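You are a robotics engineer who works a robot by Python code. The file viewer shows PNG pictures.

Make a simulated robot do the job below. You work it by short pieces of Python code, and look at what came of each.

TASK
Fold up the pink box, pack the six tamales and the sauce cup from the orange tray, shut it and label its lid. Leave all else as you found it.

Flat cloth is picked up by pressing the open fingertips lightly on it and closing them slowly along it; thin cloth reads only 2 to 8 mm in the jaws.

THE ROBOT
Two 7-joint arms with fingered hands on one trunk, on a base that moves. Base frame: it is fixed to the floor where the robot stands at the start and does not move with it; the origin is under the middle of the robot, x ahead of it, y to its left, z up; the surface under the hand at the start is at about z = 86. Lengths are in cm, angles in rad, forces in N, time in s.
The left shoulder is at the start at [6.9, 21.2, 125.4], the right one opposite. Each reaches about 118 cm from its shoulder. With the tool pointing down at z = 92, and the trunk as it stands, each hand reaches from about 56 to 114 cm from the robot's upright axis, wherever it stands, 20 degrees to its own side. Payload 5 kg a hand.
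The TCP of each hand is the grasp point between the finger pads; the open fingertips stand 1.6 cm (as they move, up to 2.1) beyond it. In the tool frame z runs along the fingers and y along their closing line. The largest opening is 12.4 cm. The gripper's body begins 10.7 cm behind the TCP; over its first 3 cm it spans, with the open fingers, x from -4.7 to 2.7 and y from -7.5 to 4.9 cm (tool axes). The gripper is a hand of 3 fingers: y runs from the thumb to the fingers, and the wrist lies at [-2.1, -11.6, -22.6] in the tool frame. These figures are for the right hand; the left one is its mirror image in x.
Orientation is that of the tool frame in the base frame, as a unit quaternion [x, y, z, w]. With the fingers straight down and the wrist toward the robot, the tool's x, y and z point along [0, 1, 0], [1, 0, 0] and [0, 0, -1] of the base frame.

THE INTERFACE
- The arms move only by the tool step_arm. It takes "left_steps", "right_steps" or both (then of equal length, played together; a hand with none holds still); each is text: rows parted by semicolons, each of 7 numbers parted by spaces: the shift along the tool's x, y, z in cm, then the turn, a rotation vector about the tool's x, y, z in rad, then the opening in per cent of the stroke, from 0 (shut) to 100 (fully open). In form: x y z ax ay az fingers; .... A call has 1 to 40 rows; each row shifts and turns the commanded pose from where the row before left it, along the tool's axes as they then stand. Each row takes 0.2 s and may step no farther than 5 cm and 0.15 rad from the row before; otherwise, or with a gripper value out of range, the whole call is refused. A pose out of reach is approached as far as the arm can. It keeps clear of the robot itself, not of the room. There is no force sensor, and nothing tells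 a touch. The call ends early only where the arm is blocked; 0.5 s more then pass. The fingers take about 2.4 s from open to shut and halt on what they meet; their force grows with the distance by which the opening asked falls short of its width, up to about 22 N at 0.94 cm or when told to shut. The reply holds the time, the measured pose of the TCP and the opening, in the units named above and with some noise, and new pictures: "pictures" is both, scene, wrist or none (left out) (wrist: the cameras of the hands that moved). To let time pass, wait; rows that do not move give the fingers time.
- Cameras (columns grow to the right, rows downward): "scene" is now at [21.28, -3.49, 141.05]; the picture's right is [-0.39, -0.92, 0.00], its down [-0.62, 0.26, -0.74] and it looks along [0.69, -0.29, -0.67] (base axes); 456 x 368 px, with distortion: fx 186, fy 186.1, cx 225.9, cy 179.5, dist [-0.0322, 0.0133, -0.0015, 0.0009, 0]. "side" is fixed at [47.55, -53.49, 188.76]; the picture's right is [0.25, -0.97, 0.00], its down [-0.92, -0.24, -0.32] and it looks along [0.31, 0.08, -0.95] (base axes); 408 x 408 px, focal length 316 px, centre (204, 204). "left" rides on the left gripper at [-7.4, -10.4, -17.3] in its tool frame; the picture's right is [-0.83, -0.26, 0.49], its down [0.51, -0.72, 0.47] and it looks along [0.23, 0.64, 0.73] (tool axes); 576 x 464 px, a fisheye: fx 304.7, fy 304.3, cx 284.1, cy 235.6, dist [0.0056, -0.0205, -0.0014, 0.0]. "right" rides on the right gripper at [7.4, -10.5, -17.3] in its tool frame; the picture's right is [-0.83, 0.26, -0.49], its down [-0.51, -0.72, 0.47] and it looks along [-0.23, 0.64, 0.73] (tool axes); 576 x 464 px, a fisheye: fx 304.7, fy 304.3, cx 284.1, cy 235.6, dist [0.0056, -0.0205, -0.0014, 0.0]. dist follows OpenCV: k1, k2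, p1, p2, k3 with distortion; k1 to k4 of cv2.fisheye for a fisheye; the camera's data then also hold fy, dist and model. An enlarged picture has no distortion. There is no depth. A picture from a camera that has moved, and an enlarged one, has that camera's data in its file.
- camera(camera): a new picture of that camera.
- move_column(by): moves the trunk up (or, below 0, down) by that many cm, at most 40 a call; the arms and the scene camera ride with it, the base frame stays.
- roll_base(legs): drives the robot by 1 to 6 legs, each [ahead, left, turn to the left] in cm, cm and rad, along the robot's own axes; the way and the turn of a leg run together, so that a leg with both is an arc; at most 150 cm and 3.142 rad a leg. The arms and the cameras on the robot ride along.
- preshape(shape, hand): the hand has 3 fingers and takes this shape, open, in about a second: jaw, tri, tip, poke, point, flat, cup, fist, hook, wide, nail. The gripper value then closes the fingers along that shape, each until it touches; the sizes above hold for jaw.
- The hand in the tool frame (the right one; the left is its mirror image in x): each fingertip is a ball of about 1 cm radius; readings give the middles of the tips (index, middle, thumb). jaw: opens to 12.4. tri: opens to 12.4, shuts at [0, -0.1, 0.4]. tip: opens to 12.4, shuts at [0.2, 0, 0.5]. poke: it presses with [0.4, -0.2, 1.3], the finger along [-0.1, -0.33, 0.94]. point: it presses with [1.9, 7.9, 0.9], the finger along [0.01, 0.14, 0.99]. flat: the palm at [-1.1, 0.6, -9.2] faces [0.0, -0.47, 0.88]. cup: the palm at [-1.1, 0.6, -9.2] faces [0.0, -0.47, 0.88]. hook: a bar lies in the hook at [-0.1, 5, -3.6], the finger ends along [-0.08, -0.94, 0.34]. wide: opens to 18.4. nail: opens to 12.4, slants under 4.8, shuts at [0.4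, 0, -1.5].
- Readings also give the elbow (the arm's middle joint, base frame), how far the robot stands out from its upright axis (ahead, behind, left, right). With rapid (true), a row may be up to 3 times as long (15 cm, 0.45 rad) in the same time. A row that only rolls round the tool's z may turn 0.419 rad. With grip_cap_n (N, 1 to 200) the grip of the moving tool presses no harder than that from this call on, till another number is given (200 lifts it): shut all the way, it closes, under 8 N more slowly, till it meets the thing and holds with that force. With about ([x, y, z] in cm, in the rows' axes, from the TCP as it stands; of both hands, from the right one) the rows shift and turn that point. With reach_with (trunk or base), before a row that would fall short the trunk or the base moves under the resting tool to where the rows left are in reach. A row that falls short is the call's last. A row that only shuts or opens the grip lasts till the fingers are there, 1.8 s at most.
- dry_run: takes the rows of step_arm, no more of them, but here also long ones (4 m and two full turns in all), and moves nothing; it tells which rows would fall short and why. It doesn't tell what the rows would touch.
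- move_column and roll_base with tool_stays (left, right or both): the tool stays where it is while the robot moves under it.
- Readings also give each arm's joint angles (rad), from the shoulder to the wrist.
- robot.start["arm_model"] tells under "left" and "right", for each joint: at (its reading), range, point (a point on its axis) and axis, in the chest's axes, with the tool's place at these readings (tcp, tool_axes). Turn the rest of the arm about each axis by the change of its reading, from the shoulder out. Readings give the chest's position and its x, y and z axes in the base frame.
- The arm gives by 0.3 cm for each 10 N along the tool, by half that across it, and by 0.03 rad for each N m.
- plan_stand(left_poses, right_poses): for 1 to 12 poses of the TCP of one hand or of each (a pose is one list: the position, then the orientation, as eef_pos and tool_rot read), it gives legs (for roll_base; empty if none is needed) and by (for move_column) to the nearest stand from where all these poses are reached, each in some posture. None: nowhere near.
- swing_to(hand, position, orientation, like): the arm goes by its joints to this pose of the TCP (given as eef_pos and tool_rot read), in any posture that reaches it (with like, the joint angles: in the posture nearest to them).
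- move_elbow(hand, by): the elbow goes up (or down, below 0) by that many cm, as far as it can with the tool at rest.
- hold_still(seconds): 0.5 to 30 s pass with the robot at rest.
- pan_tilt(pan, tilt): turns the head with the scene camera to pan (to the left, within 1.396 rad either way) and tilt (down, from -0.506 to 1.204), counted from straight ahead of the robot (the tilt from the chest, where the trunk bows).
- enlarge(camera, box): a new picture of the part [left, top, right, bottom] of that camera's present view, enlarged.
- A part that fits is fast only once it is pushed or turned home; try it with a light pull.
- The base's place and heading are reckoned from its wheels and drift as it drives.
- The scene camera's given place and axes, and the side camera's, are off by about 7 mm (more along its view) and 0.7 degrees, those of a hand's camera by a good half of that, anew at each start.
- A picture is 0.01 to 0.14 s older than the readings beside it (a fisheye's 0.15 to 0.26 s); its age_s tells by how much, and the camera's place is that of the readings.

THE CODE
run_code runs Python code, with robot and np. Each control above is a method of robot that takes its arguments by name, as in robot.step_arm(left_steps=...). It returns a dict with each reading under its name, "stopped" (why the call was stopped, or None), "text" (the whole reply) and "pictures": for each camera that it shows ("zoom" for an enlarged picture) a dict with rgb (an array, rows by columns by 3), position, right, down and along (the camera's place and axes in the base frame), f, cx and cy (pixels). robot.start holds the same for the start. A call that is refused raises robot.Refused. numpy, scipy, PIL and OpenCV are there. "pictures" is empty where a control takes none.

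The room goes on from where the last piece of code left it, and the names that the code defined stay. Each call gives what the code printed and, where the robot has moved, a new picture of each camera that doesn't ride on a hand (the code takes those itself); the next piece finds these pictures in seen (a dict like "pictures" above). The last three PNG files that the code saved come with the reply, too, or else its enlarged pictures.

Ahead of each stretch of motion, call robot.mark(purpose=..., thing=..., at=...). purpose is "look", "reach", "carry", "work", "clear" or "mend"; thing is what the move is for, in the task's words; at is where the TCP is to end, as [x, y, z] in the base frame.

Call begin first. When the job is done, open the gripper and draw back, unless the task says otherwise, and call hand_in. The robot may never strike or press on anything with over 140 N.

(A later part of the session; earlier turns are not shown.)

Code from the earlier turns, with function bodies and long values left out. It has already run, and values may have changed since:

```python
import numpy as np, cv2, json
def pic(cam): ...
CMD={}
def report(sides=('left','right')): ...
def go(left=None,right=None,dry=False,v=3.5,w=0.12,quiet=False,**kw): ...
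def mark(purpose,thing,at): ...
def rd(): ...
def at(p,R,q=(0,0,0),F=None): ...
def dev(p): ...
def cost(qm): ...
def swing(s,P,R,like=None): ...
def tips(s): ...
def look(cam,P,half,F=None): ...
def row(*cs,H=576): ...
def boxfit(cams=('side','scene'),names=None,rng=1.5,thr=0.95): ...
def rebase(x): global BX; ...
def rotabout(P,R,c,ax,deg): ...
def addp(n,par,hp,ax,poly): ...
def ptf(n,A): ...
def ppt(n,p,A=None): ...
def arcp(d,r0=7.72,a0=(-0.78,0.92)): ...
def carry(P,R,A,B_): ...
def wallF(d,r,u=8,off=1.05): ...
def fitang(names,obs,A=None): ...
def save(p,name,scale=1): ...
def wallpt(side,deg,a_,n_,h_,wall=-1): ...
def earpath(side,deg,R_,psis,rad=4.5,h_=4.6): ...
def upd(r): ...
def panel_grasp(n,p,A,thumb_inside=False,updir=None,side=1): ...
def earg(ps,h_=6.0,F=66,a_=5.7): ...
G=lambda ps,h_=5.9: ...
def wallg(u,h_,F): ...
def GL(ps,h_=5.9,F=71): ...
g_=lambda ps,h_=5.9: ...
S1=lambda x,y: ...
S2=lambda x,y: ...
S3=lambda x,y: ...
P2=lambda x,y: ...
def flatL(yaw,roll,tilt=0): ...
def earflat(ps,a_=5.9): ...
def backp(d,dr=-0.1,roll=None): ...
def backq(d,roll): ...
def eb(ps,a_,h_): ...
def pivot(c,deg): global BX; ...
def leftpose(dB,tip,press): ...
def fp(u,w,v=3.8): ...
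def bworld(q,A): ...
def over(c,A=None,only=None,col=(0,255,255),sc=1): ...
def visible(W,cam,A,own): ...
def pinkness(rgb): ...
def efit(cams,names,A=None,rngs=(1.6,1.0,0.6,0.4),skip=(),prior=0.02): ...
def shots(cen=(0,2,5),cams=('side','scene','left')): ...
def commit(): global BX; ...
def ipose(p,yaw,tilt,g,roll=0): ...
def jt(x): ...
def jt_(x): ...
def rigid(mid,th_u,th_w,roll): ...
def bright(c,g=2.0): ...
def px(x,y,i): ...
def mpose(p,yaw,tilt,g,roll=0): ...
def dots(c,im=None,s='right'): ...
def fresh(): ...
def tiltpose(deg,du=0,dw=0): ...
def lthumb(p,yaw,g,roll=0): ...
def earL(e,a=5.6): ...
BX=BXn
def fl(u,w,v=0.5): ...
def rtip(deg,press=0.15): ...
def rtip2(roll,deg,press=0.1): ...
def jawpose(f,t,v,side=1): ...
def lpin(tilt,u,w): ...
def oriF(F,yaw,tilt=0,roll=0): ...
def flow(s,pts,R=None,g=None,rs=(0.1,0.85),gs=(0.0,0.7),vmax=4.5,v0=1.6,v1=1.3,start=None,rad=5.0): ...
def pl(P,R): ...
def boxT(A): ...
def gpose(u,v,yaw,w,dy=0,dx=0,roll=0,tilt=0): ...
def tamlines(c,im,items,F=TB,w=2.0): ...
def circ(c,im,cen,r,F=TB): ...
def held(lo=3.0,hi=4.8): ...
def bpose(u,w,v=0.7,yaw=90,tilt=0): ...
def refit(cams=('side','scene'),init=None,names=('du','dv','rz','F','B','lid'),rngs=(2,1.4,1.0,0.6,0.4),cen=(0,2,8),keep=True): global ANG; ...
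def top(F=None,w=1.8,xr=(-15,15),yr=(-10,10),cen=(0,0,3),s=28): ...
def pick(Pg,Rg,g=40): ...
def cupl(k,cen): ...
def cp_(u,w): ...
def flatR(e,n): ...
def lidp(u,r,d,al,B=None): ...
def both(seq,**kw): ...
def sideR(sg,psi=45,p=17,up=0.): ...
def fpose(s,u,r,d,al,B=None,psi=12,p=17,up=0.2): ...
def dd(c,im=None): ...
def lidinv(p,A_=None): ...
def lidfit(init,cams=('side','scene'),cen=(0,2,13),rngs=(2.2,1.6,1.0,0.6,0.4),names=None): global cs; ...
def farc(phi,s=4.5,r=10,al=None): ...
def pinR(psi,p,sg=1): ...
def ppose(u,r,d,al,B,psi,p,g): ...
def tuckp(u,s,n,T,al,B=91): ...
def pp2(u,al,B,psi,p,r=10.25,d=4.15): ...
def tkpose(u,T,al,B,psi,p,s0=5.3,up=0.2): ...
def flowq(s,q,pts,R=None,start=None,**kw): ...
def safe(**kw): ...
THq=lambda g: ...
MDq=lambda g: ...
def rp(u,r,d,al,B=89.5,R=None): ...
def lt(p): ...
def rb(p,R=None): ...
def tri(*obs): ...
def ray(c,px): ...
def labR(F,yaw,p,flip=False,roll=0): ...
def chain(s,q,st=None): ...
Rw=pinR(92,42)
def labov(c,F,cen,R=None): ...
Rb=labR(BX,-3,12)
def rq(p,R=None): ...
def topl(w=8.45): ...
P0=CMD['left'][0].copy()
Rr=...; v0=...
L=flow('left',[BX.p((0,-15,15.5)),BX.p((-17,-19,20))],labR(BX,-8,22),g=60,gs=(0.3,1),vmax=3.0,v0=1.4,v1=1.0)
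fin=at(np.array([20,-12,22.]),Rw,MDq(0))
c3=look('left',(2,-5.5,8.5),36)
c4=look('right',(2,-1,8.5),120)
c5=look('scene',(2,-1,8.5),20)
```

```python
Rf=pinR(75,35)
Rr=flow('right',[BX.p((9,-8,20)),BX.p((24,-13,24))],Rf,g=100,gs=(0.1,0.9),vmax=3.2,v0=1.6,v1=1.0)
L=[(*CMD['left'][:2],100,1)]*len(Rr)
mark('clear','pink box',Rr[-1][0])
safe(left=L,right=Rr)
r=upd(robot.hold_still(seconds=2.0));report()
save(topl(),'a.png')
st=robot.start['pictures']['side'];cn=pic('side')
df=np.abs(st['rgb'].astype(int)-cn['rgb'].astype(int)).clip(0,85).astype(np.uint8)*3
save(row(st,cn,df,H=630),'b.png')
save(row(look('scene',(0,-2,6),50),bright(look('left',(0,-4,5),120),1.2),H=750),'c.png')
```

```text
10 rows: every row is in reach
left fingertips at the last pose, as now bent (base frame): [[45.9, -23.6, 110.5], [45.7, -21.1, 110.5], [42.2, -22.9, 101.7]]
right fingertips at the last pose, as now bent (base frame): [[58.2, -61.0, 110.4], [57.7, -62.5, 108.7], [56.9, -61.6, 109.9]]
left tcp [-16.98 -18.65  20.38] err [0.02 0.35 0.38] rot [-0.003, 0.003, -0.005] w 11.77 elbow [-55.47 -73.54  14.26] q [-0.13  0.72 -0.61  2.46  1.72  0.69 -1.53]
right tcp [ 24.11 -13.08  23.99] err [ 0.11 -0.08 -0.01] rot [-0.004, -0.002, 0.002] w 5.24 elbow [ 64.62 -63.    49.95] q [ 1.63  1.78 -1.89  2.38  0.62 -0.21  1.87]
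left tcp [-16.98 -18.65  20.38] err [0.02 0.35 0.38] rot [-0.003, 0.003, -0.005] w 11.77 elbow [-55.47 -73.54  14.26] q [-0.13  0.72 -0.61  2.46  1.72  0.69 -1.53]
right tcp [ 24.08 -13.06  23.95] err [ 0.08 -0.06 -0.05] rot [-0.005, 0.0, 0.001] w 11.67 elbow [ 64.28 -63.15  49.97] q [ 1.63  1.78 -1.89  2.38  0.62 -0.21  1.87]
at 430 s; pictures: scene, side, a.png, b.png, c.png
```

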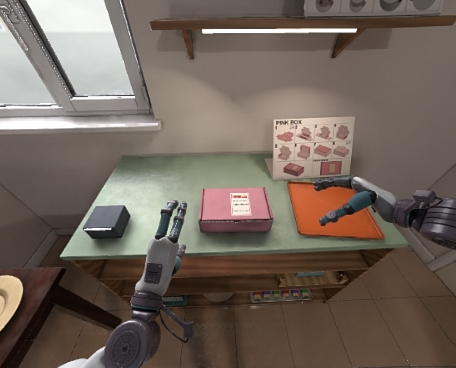

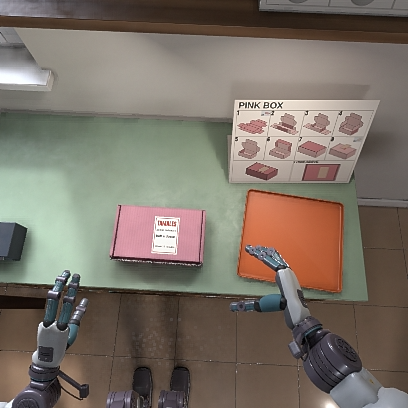

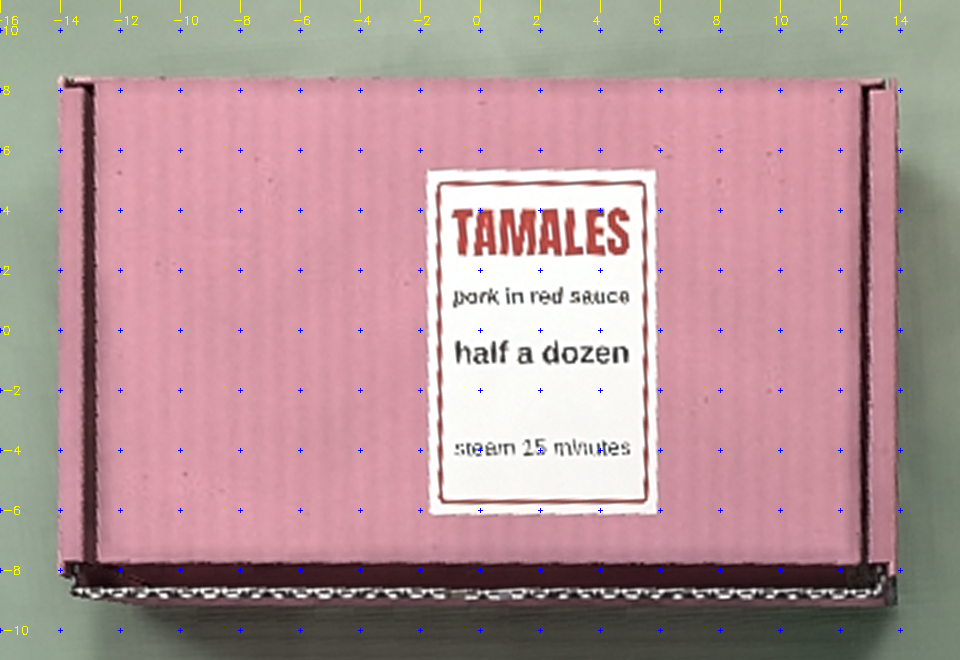

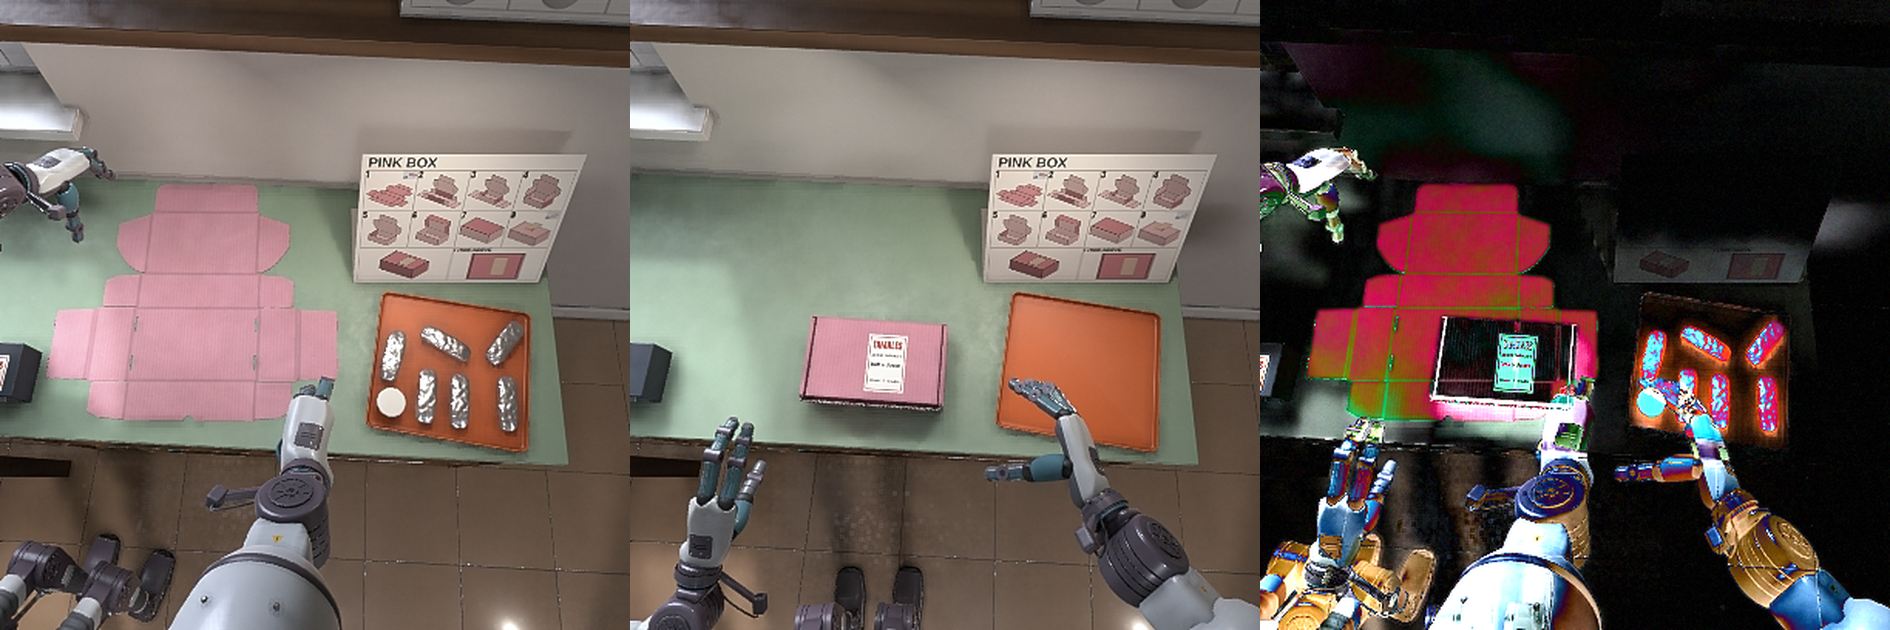

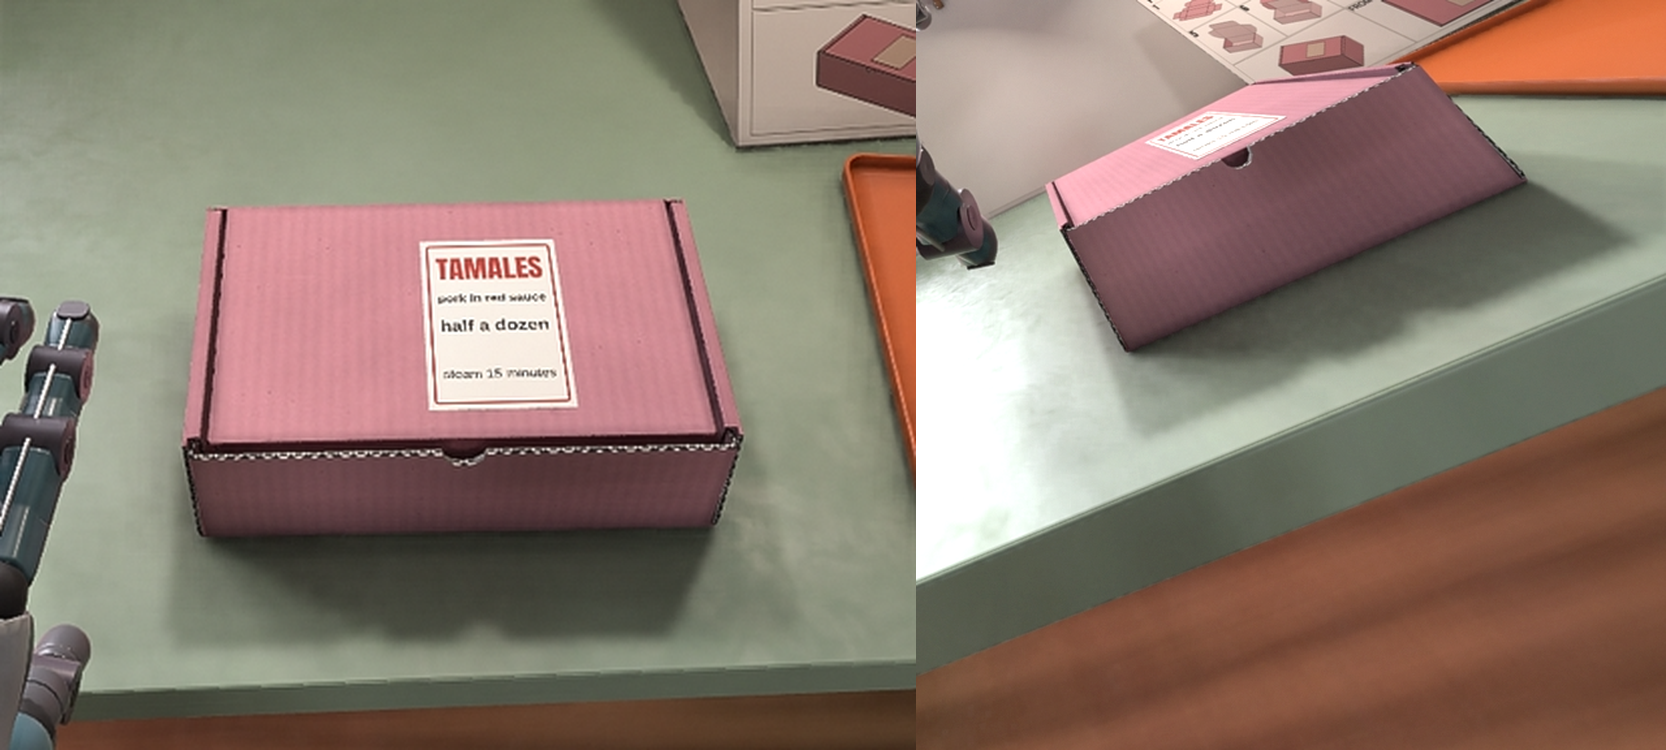

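Request:
hand_in()

```text
Handed in.
```

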